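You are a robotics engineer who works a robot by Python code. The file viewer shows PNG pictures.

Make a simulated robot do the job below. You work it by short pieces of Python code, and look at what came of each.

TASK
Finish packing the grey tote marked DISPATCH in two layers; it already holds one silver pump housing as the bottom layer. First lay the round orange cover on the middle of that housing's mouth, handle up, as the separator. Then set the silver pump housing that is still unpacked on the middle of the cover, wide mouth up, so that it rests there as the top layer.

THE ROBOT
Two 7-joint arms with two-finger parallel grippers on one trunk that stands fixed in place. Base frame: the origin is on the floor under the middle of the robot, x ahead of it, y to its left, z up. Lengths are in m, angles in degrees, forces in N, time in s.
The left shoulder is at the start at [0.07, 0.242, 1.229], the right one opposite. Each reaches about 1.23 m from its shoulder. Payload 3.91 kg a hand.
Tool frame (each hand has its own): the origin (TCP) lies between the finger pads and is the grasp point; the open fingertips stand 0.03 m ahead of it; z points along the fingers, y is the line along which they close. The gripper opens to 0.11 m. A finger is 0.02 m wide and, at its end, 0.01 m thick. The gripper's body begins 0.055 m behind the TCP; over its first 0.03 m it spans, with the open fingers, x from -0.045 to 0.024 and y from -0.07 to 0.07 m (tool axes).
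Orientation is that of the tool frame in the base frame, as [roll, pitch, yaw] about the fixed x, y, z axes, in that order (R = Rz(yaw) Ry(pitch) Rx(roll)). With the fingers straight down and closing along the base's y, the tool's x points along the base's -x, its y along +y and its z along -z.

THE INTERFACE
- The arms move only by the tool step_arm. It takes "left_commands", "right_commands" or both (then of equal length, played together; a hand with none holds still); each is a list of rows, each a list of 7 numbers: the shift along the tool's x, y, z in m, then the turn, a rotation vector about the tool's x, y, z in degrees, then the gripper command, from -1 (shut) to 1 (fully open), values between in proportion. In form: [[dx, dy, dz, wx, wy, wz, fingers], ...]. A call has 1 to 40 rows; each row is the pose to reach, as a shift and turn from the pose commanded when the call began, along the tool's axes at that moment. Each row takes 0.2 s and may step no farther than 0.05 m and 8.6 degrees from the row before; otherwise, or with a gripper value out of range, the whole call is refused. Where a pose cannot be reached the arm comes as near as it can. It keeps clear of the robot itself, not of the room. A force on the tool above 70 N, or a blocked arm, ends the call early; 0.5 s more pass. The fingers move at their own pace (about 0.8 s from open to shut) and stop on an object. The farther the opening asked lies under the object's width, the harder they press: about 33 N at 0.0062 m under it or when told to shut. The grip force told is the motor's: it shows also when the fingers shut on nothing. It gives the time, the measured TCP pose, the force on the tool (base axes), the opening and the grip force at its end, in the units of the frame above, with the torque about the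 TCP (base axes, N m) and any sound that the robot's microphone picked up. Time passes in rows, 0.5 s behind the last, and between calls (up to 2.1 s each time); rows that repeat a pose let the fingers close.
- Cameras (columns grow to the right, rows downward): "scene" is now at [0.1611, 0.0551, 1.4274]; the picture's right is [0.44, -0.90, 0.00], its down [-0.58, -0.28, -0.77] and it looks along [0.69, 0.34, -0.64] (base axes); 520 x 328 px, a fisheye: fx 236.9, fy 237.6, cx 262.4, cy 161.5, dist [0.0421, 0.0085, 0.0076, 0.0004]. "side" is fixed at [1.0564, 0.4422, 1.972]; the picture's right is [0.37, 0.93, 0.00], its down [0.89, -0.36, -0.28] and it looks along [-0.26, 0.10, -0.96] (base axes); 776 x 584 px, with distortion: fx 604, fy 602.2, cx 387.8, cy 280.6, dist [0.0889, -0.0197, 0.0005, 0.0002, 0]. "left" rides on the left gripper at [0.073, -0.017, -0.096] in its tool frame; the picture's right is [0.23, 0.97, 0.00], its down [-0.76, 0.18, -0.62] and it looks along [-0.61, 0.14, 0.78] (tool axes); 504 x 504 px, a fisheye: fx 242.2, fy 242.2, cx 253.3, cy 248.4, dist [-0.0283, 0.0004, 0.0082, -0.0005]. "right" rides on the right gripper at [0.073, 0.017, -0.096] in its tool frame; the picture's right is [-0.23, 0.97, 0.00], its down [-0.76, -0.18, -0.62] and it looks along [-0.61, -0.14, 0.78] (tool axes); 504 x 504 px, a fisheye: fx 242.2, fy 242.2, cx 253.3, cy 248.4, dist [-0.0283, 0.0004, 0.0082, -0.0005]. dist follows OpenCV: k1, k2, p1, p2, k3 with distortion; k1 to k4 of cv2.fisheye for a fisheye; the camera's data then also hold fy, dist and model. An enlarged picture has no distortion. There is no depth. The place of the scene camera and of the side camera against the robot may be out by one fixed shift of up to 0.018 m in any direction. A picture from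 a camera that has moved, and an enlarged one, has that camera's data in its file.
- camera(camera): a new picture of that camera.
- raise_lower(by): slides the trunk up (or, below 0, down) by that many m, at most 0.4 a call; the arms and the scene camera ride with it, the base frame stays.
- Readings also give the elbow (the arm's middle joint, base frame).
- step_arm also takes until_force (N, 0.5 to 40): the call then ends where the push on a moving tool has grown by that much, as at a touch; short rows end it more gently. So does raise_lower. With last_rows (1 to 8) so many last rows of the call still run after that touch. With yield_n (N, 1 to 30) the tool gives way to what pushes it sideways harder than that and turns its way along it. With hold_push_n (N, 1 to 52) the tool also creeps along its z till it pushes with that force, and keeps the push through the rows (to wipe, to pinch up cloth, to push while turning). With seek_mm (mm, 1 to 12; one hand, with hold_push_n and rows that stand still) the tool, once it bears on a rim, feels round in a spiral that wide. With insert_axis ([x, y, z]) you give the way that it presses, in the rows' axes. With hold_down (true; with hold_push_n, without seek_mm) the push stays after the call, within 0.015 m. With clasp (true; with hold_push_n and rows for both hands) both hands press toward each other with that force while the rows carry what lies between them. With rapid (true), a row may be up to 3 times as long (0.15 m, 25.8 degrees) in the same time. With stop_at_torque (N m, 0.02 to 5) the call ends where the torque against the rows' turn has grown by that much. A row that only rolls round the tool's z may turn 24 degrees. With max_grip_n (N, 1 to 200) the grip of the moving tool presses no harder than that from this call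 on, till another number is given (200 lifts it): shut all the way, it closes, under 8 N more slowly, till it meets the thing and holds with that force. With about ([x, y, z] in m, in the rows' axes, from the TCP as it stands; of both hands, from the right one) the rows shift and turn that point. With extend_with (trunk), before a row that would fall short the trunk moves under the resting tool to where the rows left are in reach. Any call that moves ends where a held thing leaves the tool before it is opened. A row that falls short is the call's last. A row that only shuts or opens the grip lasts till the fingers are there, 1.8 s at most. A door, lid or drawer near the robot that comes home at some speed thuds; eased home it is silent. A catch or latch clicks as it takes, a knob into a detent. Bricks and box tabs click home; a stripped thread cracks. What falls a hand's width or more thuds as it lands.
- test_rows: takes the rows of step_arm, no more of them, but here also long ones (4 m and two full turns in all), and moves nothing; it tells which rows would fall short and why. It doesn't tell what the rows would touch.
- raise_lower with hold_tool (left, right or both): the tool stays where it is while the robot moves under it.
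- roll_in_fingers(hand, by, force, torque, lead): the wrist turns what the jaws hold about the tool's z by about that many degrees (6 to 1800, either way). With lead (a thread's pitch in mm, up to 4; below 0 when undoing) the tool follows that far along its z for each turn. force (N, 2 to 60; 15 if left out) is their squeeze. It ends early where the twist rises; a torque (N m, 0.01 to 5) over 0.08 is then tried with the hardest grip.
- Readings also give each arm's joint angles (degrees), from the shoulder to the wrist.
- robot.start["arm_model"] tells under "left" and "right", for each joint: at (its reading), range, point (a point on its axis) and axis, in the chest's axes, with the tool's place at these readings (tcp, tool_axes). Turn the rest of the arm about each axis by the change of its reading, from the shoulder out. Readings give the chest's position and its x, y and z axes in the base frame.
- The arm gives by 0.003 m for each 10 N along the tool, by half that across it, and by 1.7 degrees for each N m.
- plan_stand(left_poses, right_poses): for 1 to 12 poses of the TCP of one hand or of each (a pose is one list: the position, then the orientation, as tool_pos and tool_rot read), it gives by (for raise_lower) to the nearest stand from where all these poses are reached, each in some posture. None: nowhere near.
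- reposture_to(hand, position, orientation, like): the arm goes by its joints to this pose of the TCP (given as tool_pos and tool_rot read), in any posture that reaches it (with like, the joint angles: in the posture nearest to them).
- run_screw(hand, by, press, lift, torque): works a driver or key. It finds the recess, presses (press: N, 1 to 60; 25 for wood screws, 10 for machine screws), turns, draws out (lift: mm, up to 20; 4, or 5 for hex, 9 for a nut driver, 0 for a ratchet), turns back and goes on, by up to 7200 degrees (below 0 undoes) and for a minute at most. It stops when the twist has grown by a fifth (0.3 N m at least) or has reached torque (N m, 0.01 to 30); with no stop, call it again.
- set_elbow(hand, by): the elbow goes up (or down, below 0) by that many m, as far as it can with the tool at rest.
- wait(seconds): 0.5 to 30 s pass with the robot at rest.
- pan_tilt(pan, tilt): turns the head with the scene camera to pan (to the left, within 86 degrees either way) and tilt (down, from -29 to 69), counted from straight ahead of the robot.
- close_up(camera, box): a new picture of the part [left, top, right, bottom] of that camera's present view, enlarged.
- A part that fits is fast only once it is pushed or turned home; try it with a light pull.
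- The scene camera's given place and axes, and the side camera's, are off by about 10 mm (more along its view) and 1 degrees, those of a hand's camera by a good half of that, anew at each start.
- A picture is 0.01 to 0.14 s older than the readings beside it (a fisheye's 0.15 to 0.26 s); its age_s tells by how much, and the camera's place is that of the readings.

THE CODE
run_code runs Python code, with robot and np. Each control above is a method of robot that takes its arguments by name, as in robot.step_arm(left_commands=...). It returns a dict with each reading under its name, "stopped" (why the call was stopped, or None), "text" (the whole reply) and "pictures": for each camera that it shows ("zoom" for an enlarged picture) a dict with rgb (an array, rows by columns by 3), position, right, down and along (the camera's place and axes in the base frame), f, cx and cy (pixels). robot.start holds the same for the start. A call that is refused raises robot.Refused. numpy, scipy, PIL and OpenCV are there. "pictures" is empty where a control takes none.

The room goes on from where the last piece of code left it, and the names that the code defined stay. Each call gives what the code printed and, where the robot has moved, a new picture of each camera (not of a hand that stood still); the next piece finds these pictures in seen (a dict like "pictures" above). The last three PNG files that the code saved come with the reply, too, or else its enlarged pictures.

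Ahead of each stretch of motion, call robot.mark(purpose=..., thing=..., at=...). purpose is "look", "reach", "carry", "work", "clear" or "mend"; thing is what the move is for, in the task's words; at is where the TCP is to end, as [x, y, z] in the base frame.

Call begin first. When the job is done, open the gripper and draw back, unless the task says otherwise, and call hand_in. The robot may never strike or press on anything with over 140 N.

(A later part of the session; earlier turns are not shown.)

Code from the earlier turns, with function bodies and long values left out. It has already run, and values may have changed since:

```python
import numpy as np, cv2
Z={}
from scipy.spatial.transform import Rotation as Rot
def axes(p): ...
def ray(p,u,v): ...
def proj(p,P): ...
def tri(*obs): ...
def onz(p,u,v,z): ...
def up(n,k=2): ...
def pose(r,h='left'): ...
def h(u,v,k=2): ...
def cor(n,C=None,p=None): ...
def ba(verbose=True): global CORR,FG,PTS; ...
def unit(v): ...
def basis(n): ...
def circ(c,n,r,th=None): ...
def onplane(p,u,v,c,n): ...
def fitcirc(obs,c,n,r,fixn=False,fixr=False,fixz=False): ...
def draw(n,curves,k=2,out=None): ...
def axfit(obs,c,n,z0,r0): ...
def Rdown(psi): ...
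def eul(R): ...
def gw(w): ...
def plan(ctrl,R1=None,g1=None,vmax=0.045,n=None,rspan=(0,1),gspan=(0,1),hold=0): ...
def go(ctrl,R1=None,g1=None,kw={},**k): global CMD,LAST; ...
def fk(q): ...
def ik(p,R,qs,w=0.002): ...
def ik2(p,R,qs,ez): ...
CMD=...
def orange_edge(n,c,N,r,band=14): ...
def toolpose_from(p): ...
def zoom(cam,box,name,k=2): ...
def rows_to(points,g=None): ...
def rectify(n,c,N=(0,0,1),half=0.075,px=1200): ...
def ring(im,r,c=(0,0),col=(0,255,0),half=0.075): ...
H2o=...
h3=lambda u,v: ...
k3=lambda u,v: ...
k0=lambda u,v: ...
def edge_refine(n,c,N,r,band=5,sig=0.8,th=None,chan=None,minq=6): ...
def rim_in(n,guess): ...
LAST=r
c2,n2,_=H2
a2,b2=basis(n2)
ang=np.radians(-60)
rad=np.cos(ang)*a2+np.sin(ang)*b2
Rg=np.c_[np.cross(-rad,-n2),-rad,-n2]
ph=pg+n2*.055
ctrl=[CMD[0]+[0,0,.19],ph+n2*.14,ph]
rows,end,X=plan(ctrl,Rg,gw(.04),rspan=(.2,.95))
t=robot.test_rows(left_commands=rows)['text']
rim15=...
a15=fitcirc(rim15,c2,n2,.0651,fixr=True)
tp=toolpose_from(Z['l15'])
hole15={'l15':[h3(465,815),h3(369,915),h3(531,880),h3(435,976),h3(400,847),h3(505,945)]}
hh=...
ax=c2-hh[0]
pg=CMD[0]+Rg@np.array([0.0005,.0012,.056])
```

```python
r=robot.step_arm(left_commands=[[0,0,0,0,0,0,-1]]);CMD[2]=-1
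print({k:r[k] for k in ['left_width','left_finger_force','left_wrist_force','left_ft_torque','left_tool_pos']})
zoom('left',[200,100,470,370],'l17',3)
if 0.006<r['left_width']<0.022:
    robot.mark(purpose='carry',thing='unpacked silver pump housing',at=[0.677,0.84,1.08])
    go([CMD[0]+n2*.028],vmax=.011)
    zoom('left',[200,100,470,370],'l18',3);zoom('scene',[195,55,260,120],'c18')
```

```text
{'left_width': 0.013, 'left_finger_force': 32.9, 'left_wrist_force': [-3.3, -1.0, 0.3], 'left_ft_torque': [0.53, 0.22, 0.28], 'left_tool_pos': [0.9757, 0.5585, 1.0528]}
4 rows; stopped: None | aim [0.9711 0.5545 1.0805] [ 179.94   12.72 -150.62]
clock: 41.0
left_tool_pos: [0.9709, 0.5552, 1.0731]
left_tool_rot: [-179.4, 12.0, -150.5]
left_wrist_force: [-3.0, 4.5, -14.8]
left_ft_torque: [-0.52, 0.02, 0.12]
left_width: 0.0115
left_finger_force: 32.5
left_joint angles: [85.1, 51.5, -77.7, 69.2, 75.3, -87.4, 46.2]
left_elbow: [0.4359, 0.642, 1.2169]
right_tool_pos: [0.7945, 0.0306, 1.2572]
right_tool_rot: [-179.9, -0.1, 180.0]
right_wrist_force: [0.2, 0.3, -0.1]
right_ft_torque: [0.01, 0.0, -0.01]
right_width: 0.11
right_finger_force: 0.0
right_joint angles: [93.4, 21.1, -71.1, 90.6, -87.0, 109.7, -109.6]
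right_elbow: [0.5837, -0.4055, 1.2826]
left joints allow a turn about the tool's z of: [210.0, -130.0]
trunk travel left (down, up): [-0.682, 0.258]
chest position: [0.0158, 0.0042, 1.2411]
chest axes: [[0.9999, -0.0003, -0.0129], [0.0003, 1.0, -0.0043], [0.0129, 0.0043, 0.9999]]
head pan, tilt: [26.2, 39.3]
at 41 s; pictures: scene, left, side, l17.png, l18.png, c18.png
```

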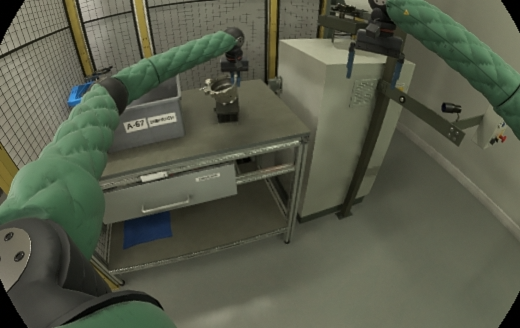

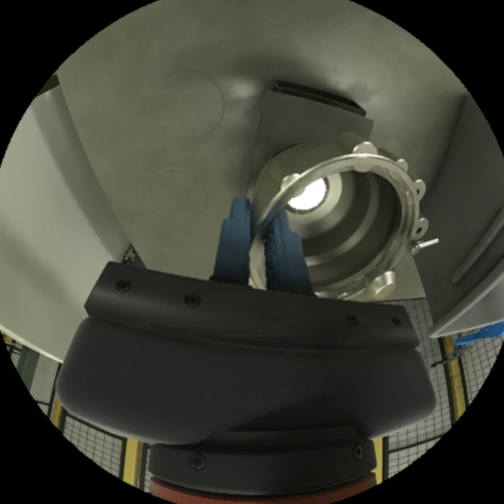

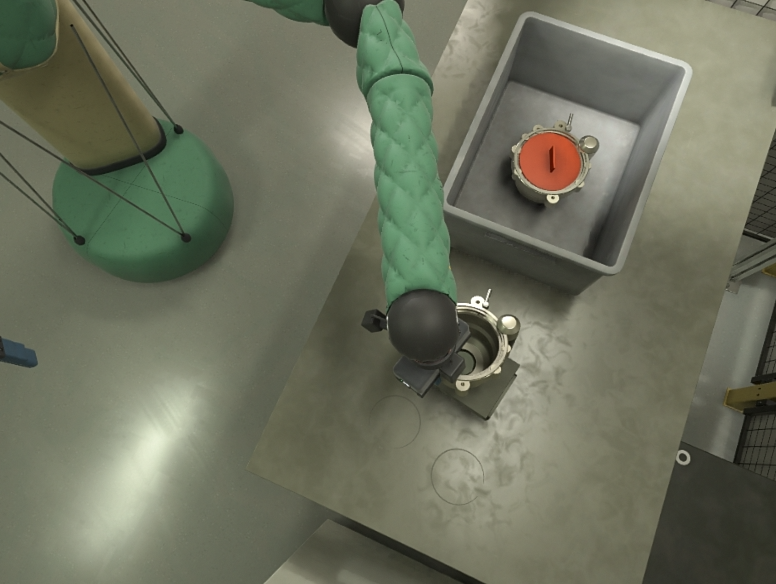

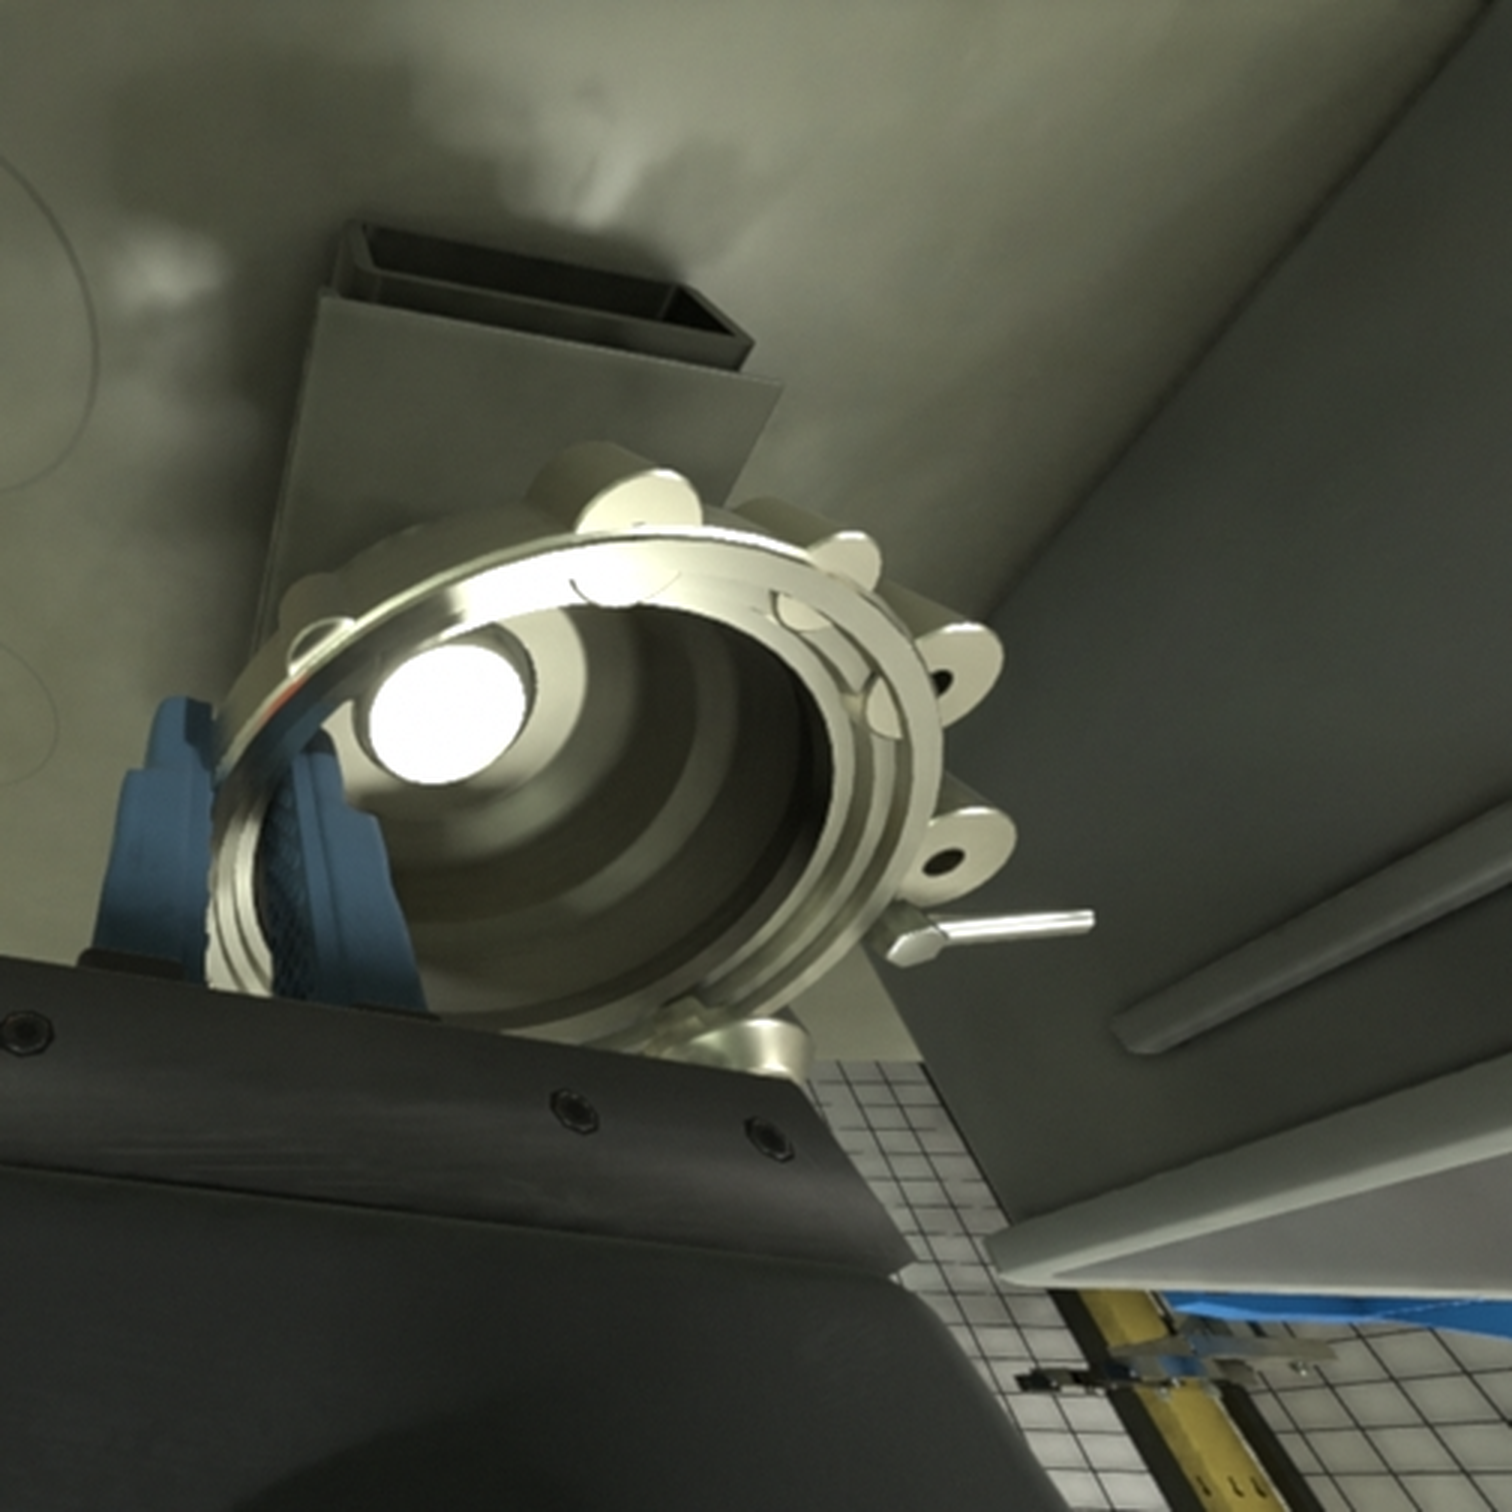

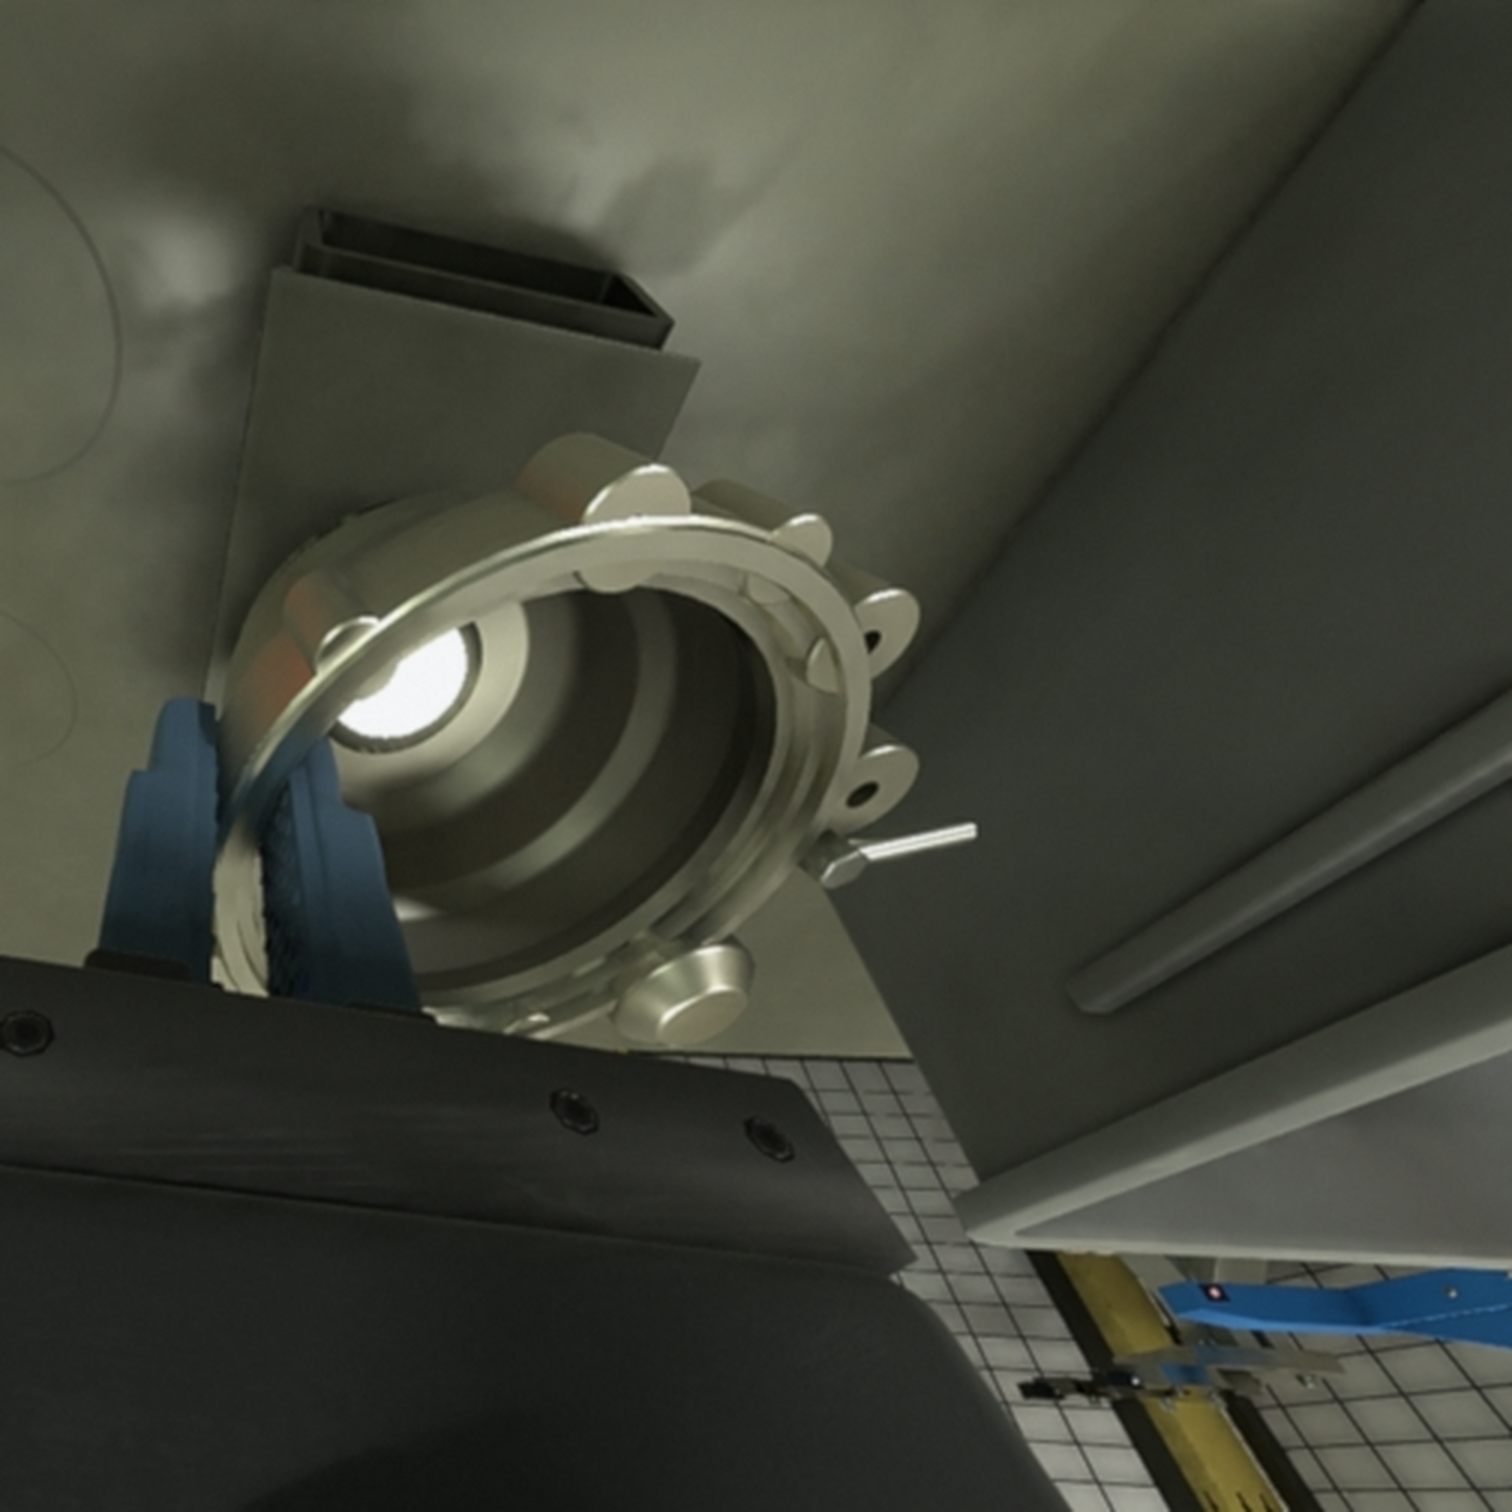

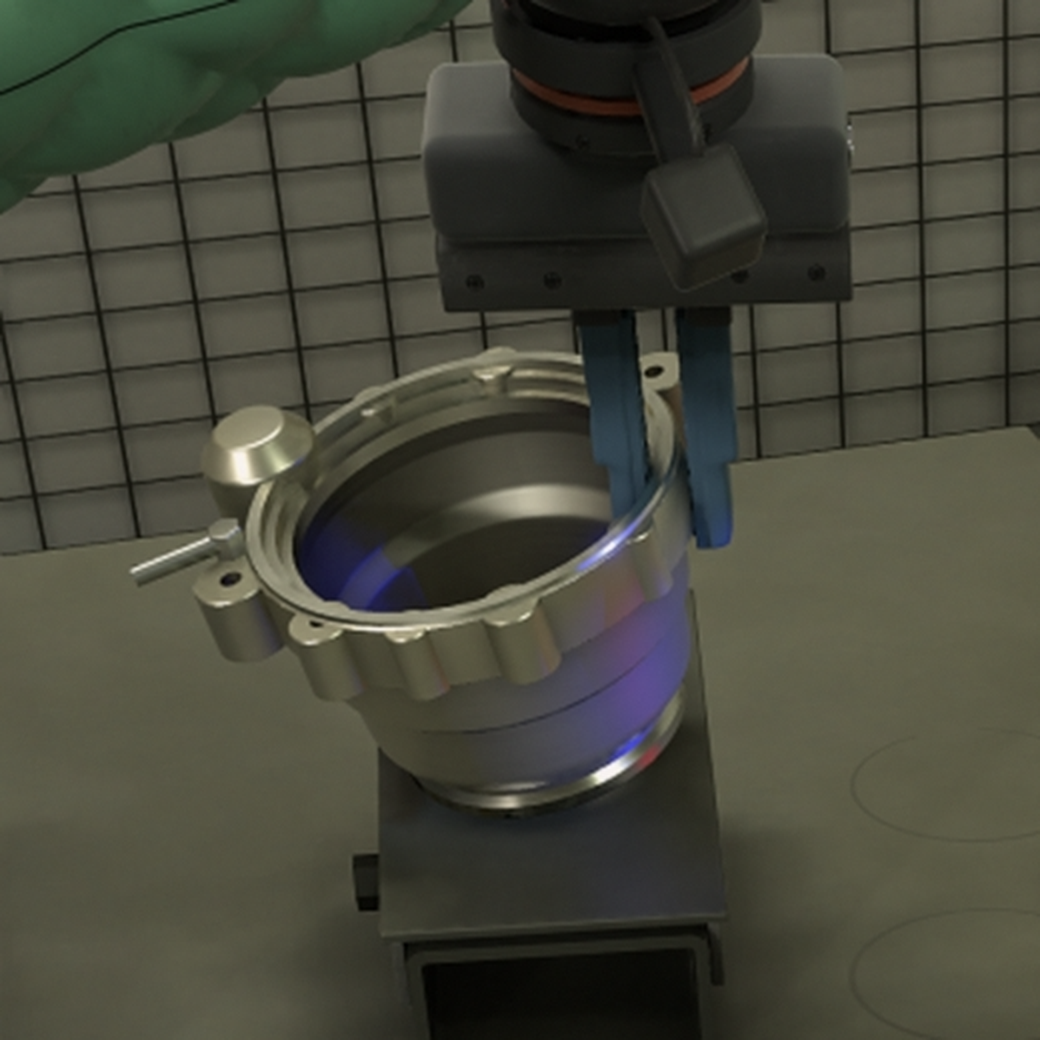

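```python
zoom('scene',[198,72,256,130],'c19',3);zoom('side',[420,280,550,425],'s19');zoom('left',[265,150,365,250],'l19',3)
rim18={'l18':[h3(660,516),h3(872,690),h3(318,672),h3(385,615),h3(480,558),h3(585,524),h3(775,538),h3(852,608),h3(830,825),h3(725,935),h3(605,1008),h3(250,762)]}
a18=fitcirc(rim18,c2,unit(n2-rad*.25),.0655,fixr=True)
tp=toolpose_from(Z['l18']);print('rim in tool',(a18[0]-tp[0])@tp[1],a18[1]@tp[1])
sA=onz(cor('l18'),*h3(272,268),PTS['stA'][2]);sB=onz(cor('l18'),*h3(701,360),PTS['stB'][2]);print(sA-PTS['stA'],sB-PTS['stB'])
print(onz(cor('l17'),*h3(321,295),PTS['stA'][2])-PTS['stA'],onz(cor('l17'),*h3(782,384),PTS['stB'][2])-PTS['stB'])
```

```text
c [0.9455 0.6146 1.0545] n [-0.2474  0.025   0.9686] tilt 14.40 r 0.0655 med 0.09
rim in tool [-0.0023  0.0632  0.0191] [-0.0048  0.1321 -0.9912]
[ 0.0031 -0.0111  0.    ] [ 0.0043 -0.01    0.    ]
[0.0001 0.0024 0.    ] [0.0005 0.0023 0.    ]
at 41 s; pictures: c19.png, s19.png, l19.png
```

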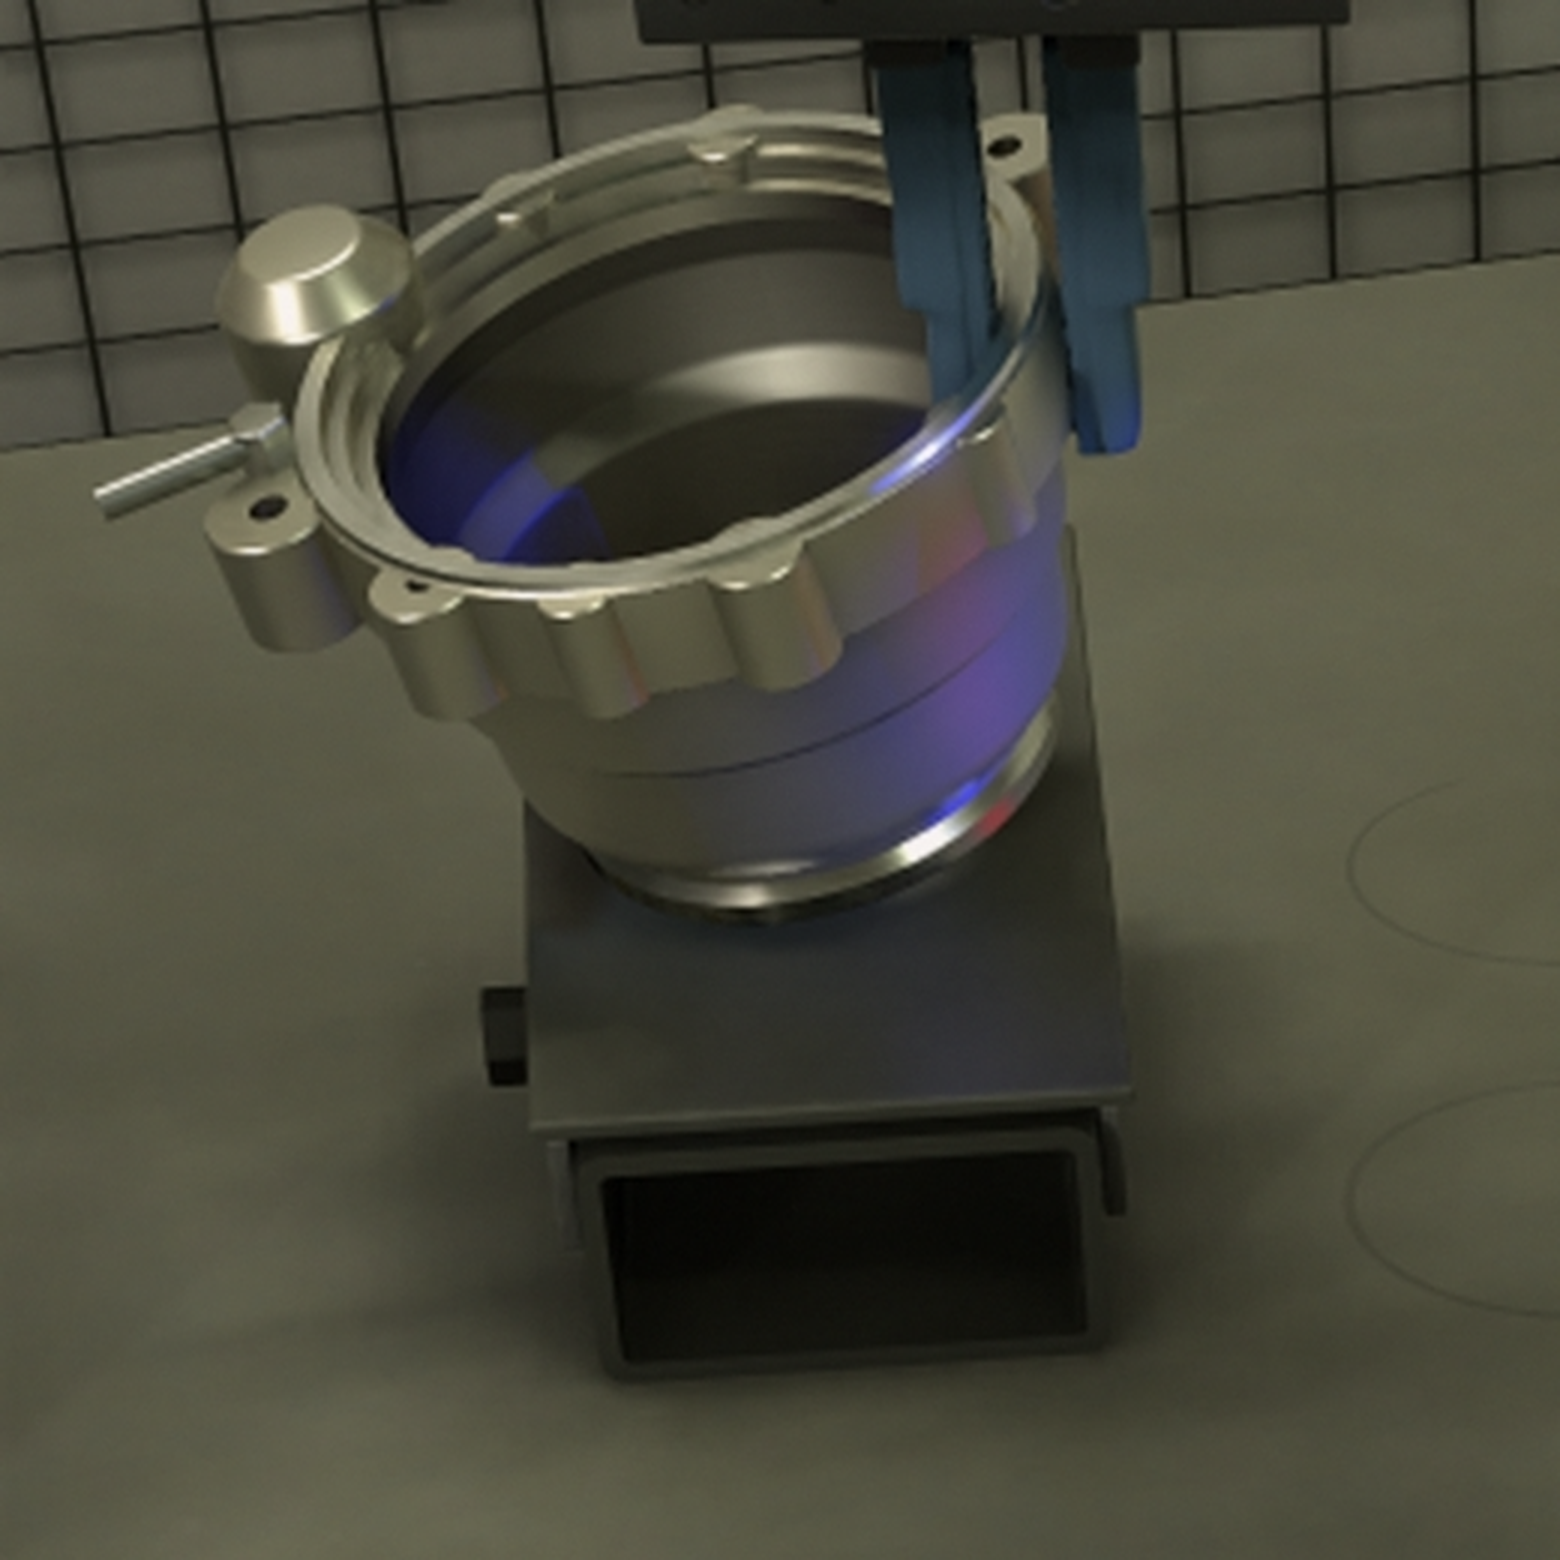

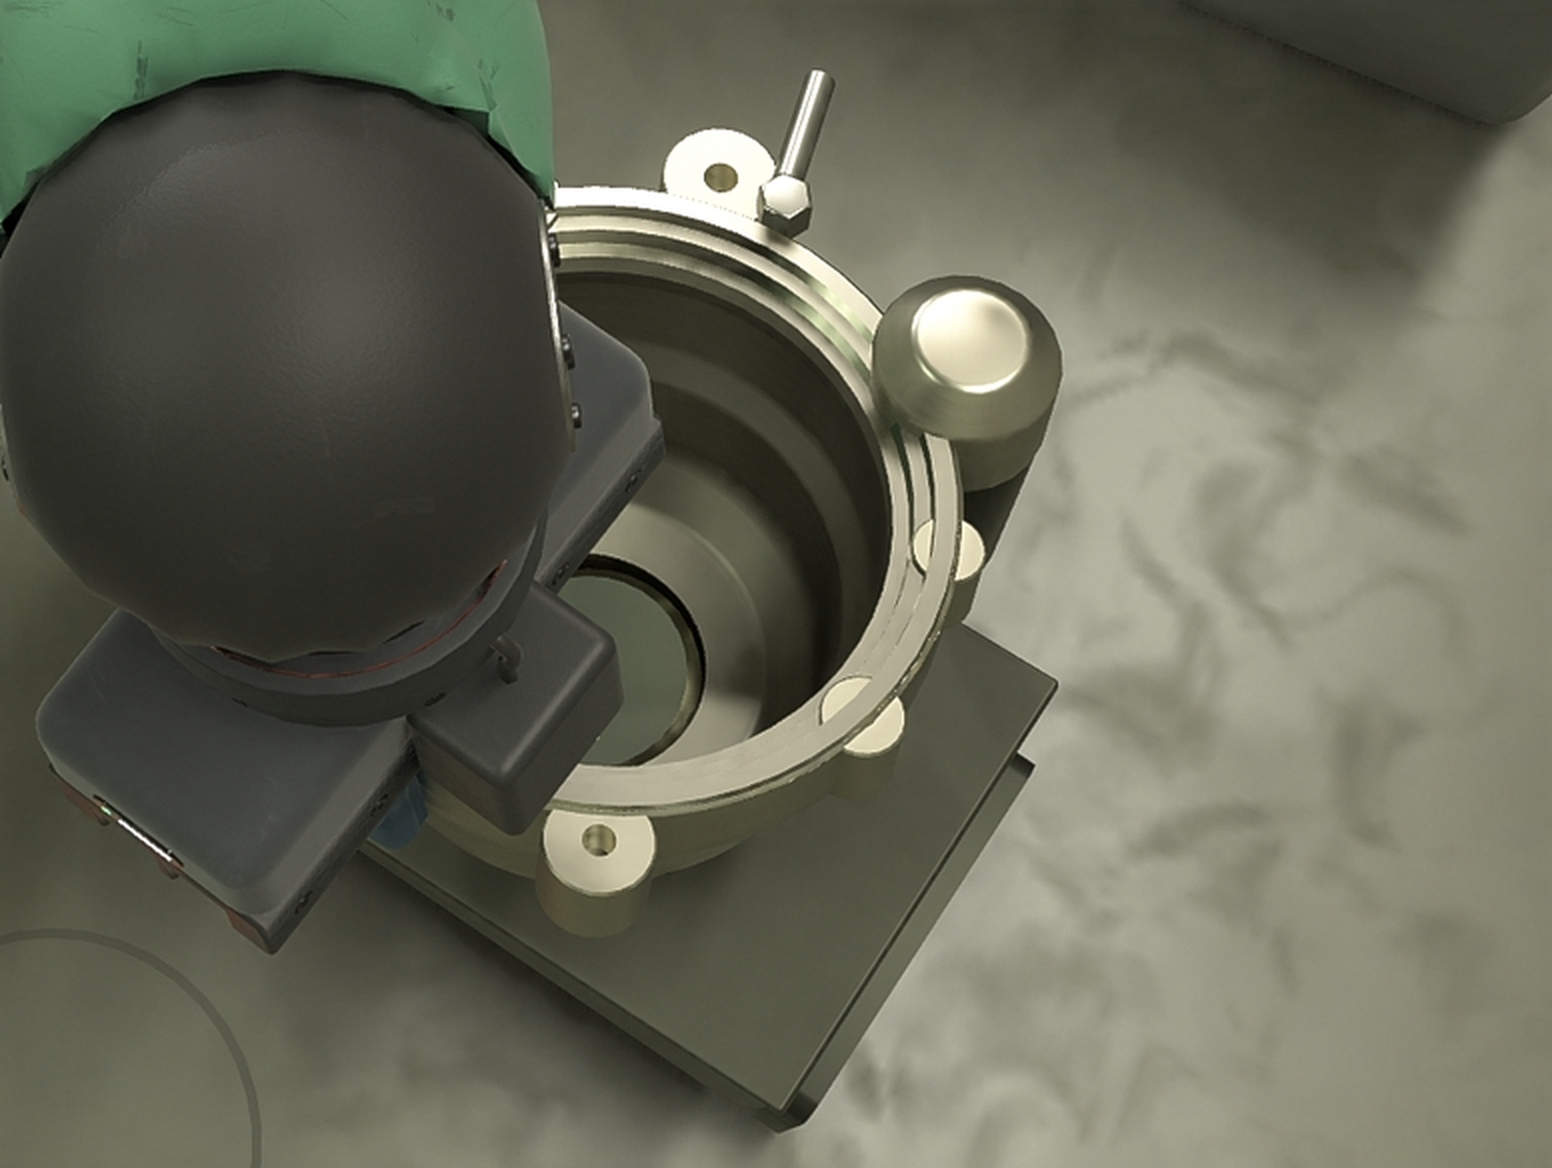

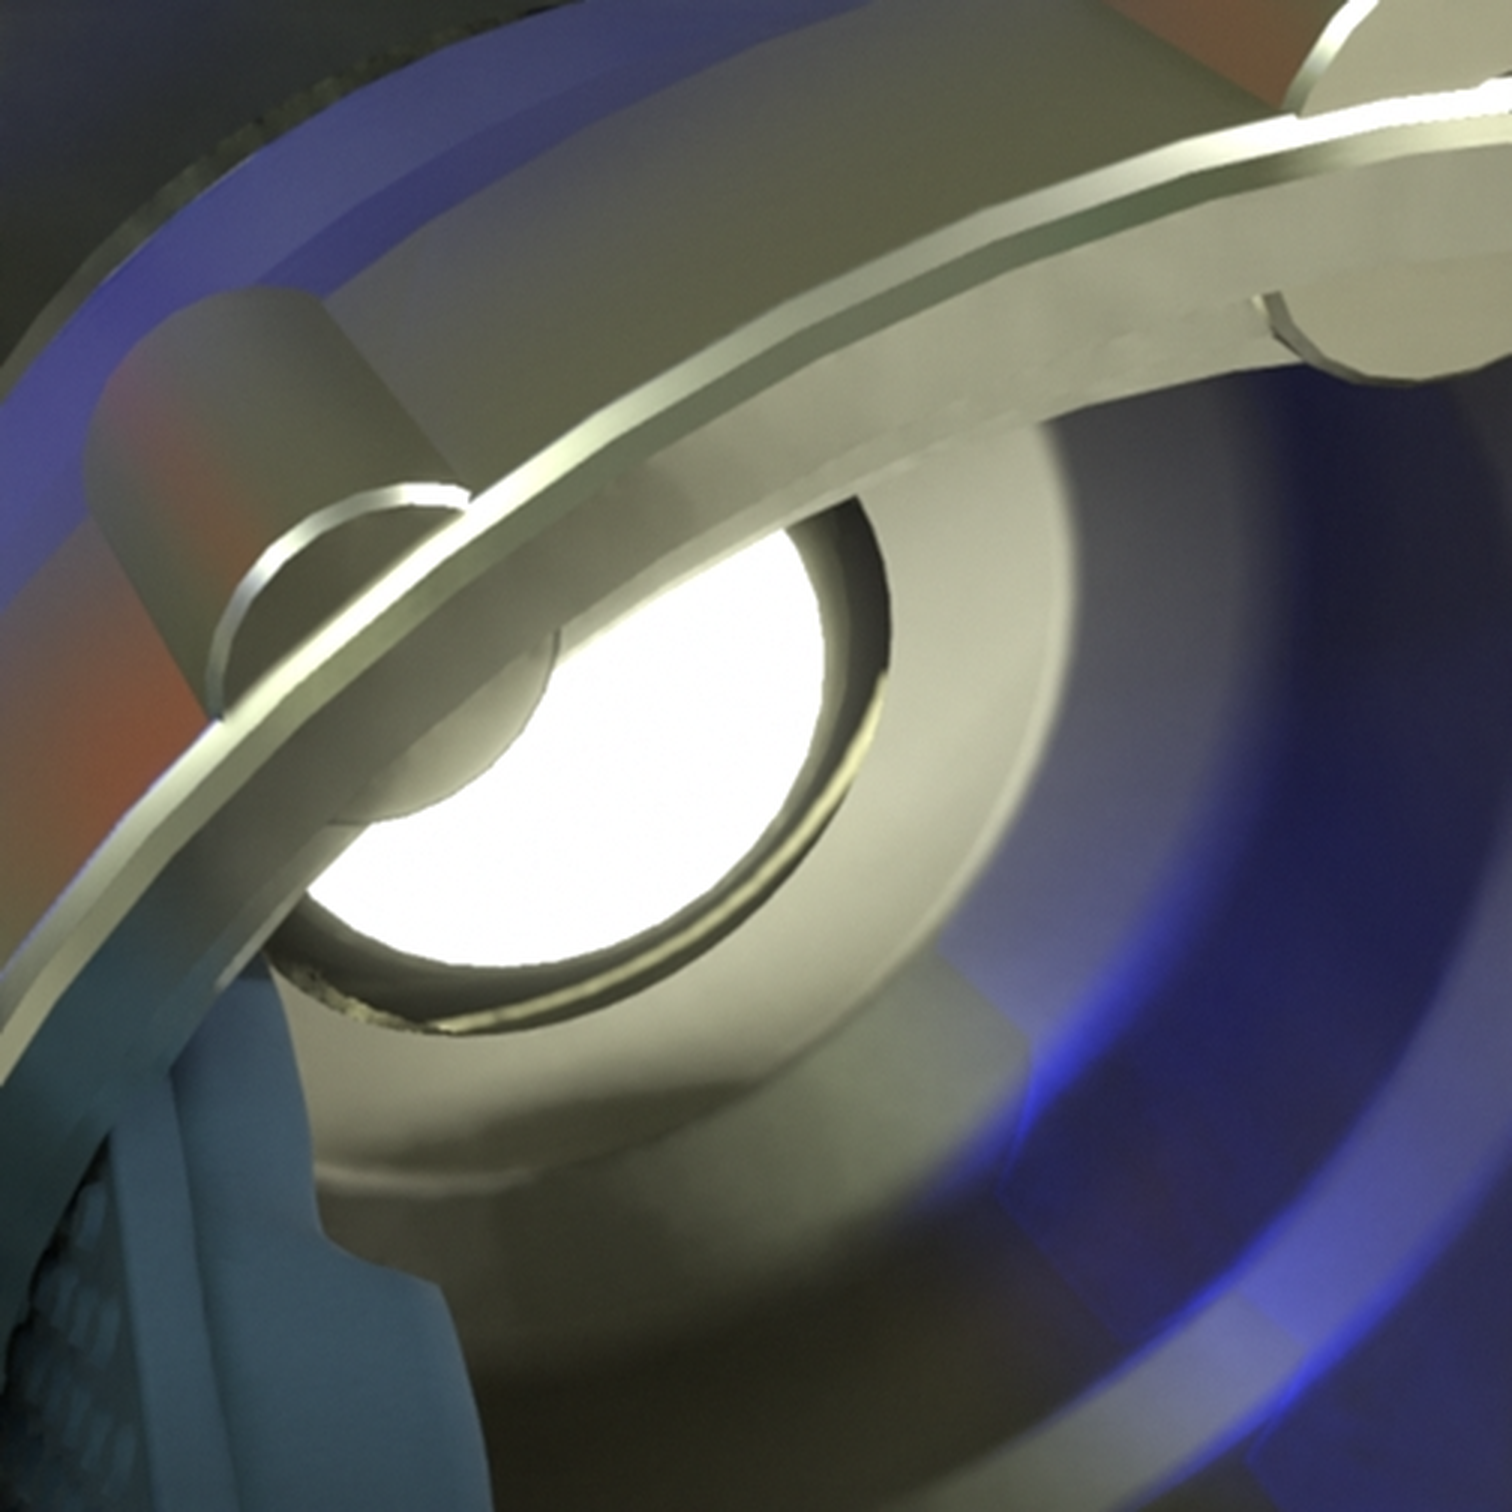

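```python
P0=np.array([PTS['2l1'],PTS['2l2'],PTS['2cap']])
sc_off=onz(cor('c16'),*h(666,415),PTS['2l1'][2])-PTS['2l1'];print('scene off',sc_off)
l1=tri((cor('s19'),*h(599,840)),(cor('c19'),*h3(1004,147)))
l2=tri((cor('s19'),*h(721,177)),(cor('c19'),*h3(267,507)),(cor('l18'),*h3(862,794)))
cp=tri((cor('s19'),*h(970,339)),(cor('c19'),*h3(301,244)),(cor('l18'),*h3(703,1014)))
print(l1,l2,cp);P1=np.array([l1[0],l2[0],cp[0]])
Rr,e=Rot.align_vectors(P1-P1.mean(0),P0-P0.mean(0));print(Rr.as_rotvec(degrees=True),np.linalg.norm(Rr.as_rotvec(degrees=True)),e)
n2b=unit([-0.184,-0.125,0.975])
c19=P1.mean(0)+Rr.apply(c2-P0.mean(0));n19=Rr.apply(n2b);L18=pose(LAST)
print(c19,n19,'in tool',(c19-L18[0])@L18[1],n19@L18[1])
foot=circ(c19-n19*.087,n19,.047);print('foot above plate',((foot-PTS['stA'])@n2b).min(),((foot-PTS['stA'])@n2b).max(), 'before',((c2-n2b*.087-PTS['stA'])@n2b))
print('stand shift',onz(cor('s19'),*h(782,1110),PTS['stC'][2])-PTS['stC'])
F=np.array(LAST['left_wrist_force']);T=np.array(LAST['left_ft_torque'])
com=c19-n19*.036-L18[0];k=c19-n19*.086-rad*.024-L18[0];k2=c19-n19*.087-rad*.047-L18[0]
for kk in (k,k2):
    for W in [6,8,10,12,15,18,22]:
        G=np.array([0,0,-W]);print(W,F-G,T-np.cross(com,G)-np.cross(kk,F-G))
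```

```text
scene off [0.0004 0.0008 0.    ]
(array([1.0074, 0.5799, 1.0777]), array([0.0001, 0.0001])) (array([0.8958, 0.6587, 1.0414]), array([0.0006, 0.0004, 0.0008])) (array([0.9457, 0.6843, 1.0639]), array([0.0009, 0.0008, 0.0014]))
[-10.5812  -4.6833  -2.9112] 11.931872665555414 0.0009860699133726442
[0.9461 0.61   1.0599] [-0.2649  0.066   0.962 ] in tool [-0.0025  0.0601  0.0134] [-0.0062  0.1776 -0.9841]
foot above plate -0.00019517319572359896 0.019232766916693643 before 0.0001176289874539244
stand shift [ 0.0048 -0.0144  0.    ]
6 [-3.   4.5 -8.8] [-0.0208 -0.0546 -0.028 ]
8 [-3.   4.5 -6.8] [-0.056  -0.0517 -0.028 ]
10 [-3.   4.5 -4.8] [-0.0912 -0.0487 -0.028 ]
12 [-3.   4.5 -2.8] [-0.1265 -0.0458 -0.028 ]
15 [-3.   4.5  0.2] [-0.1793 -0.0414 -0.028 ]
18 [-3.   4.5  3.2] [-0.2321 -0.037  -0.028 ]
22 [-3.   4.5  7.2] [-0.3026 -0.0311 -0.028 ]
6 [-3.   4.5 -8.8] [ 0.1508  0.0396 -0.0383]
8 [-3.   4.5 -6.8] [ 0.0756  0.0205 -0.0383]
10 [-3.   4.5 -4.8] [ 0.0004  0.0014 -0.0383]
12 [-3.   4.5 -2.8] [-0.0747 -0.0177 -0.0383]
15 [-3.   4.5  0.2] [-0.1875 -0.0464 -0.0383]
18 [-3.   4.5  3.2] [-0.3003 -0.075  -0.0383]
22 [-3.   4.5  7.2] [-0.4506 -0.1133 -0.0383]
at 41 s; pictures: none, as the robot has not moved
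```

```python
n2=n2b;a2,b2=basis(n2);rad=np.cos(ang)*a2+np.sin(ang)*b2
rim16={'l16':[h3(690,524),h3(959,745),h3(191,880),h3(298,672),h3(360,620),h3(470,560),h3(583,530),h3(820,552),h3(932,638),h3(915,893),h3(800,1008),h3(215,985),h3(235,750)]}
for n,rim in [('l15',rim15),('l16',rim16),('c_h2b',{'c_h2b':H2o['c_h2b']})]:
    a=fitcirc(rim,c2,n2,.0654,fixr=True,fixn=True);Z[n+'x']=dict(Z[n]);Z[n+'x']['position']=Z[n]['position']+c2-a[0]
print('lip top');axfit({'l15x':[h3(590,765),h3(480,778),h3(380,822)],'l16x':[h3(560,606),h3(470,630),h3(680,608),h3(868,780)]},c2,n2,-.007,.053)
print('lip bot');axfit({'l15x':[h3(756,940),h3(680,1105),h3(274,1020)],'l16x':[h3(846,770),h3(740,950),h3(257,880)]},c2,n2,-.011,.053)
print('A');axfit({'l15x':[h3(693,900),h3(620,1055),h3(520,1103)],'l16x':[h3(750,700),h3(690,850),h3(570,915)],'c_h2bx':[h(560,396)],'s14_h2':[h(790,308),h(402,650)]},c2,n2,-.04,.05)
print('B');axfit({'l15x':[h3(662,890),h3(600,1030),h3(500,1080)],'l16x':[h3(710,700),h3(660,825),h3(560,883)],'c_h2bx':[h(560,430)],'s14_h2':[h(790,378),h(442,680)]},c2,n2,-.047,.045)
print('C');axfit({'l15x':[h3(617,890),h3(560,1000),h3(480,1040)],'l16x':[h3(645,690),h3(600,790),h3(500,850)]},c2,n2,-.07,.043)
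def sil(n,uv,c,N):
    o,d=ray(cor(n),*uv);m=unit(np.cross(d,N));r=abs((o-c)@m)
    t=np.linalg.lstsq(np.c_[N,-d],o-c,rcond=None)[0];return round(r,4),round(t[0],4)
print([sil('c19',h3(*p),c19,n19) for p in [(1066,480),(1066,540),(1067,600),(1065,650),(1055,695),(1055,740),(475,720),(500,765),(530,810),(585,850)]])
print([sil('c_h2bx',h(*p),c2,n2) for p in [(802,460),(777,530),(770,565),(758,590),(755,640),(735,680),(365,620),(375,660),(400,695)]])
prof=[(.0655,-.022),(.0585,-.026),(.056,-.045),(.052,-.05),(.0495,-.066),(.047,-.085)]
draw('c19',[circ(c19+n19*z,n19,r) for r,z in prof],3);draw('c_h2bx',[circ(c2+n2*z,n2,r) for r,z in prof],3);draw('r_h2b',[circ(c2+n2*z,n2,r) for r,z in prof],3)
```

```text
c [0.9485 0.6101 1.0501] n [-0.184  -0.125   0.9749] tilt 12.85 r 0.0654 med 0.14
c [0.9478 0.6077 1.0509] n [-0.184  -0.125   0.9749] tilt 12.85 r 0.0654 med 0.14
c [0.9536 0.6117 1.0504] n [-0.184  -0.125   0.9749] tilt 12.85 r 0.0654 med 0.04
lip top
z,r [-0.0037  0.054 ] [-0.4 -0.5  0.8  0.1  0.4 -0.6  0.2]
lip bot
z,r [-0.0086  0.0534] [ 0.1  1.1 -0.1  0.3 -1.  -0.5]
A
z,r [-0.0354  0.0483] [ 2.7  2.5 -1.   2.9  1.8 -4.5  0.8 -3.3 -1.9]
B
z,r [-0.0423  0.0432] [ 3.3  2.  -0.8  3.5  1.8 -3.9  0.7 -5.4 -1.1]
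C
z,r [-0.0675  0.0439] [ 0.1  0.8 -0.5 -0.4  0.5 -0.5]
[(np.float64(0.0573), np.float64(-0.046)), (np.float64(0.0543), np.float64(-0.0575)), (np.float64(0.0514), np.float64(-0.0692)), (np.float64(0.0485), np.float64(-0.079)), (np.float64(0.0444), np.float64(-0.0875)), (np.float64(0.042), np.float64(-0.0966)), (np.float64(0.0535), np.float64(-0.0542)), (np.float64(0.0524), np.float64(-0.0643)), (np.float64(0.0505), np.float64(-0.075)), (np.float64(0.0441), np.float64(-0.0869))]
[(np.float64(0.0658), np.float64(-0.0229)), (np.float64(0.0584), np.float64(-0.0444)), (np.float64(0.056), np.float64(-0.0553)), (np.float64(0.0524), np.float64(-0.0633)), (np.float64(0.0508), np.float64(-0.0794)), (np.float64(0.0447), np.float64(-0.0926)), (np.float64(0.0516), np.float64(-0.0643)), (np.float64(0.0506), np.float64(-0.0773)), (np.float64(0.0455), np.float64(-0.0896))]
at 41 s; pictures: c19_o.png, c_h2bx_o.png, r_h2b_o.png
```

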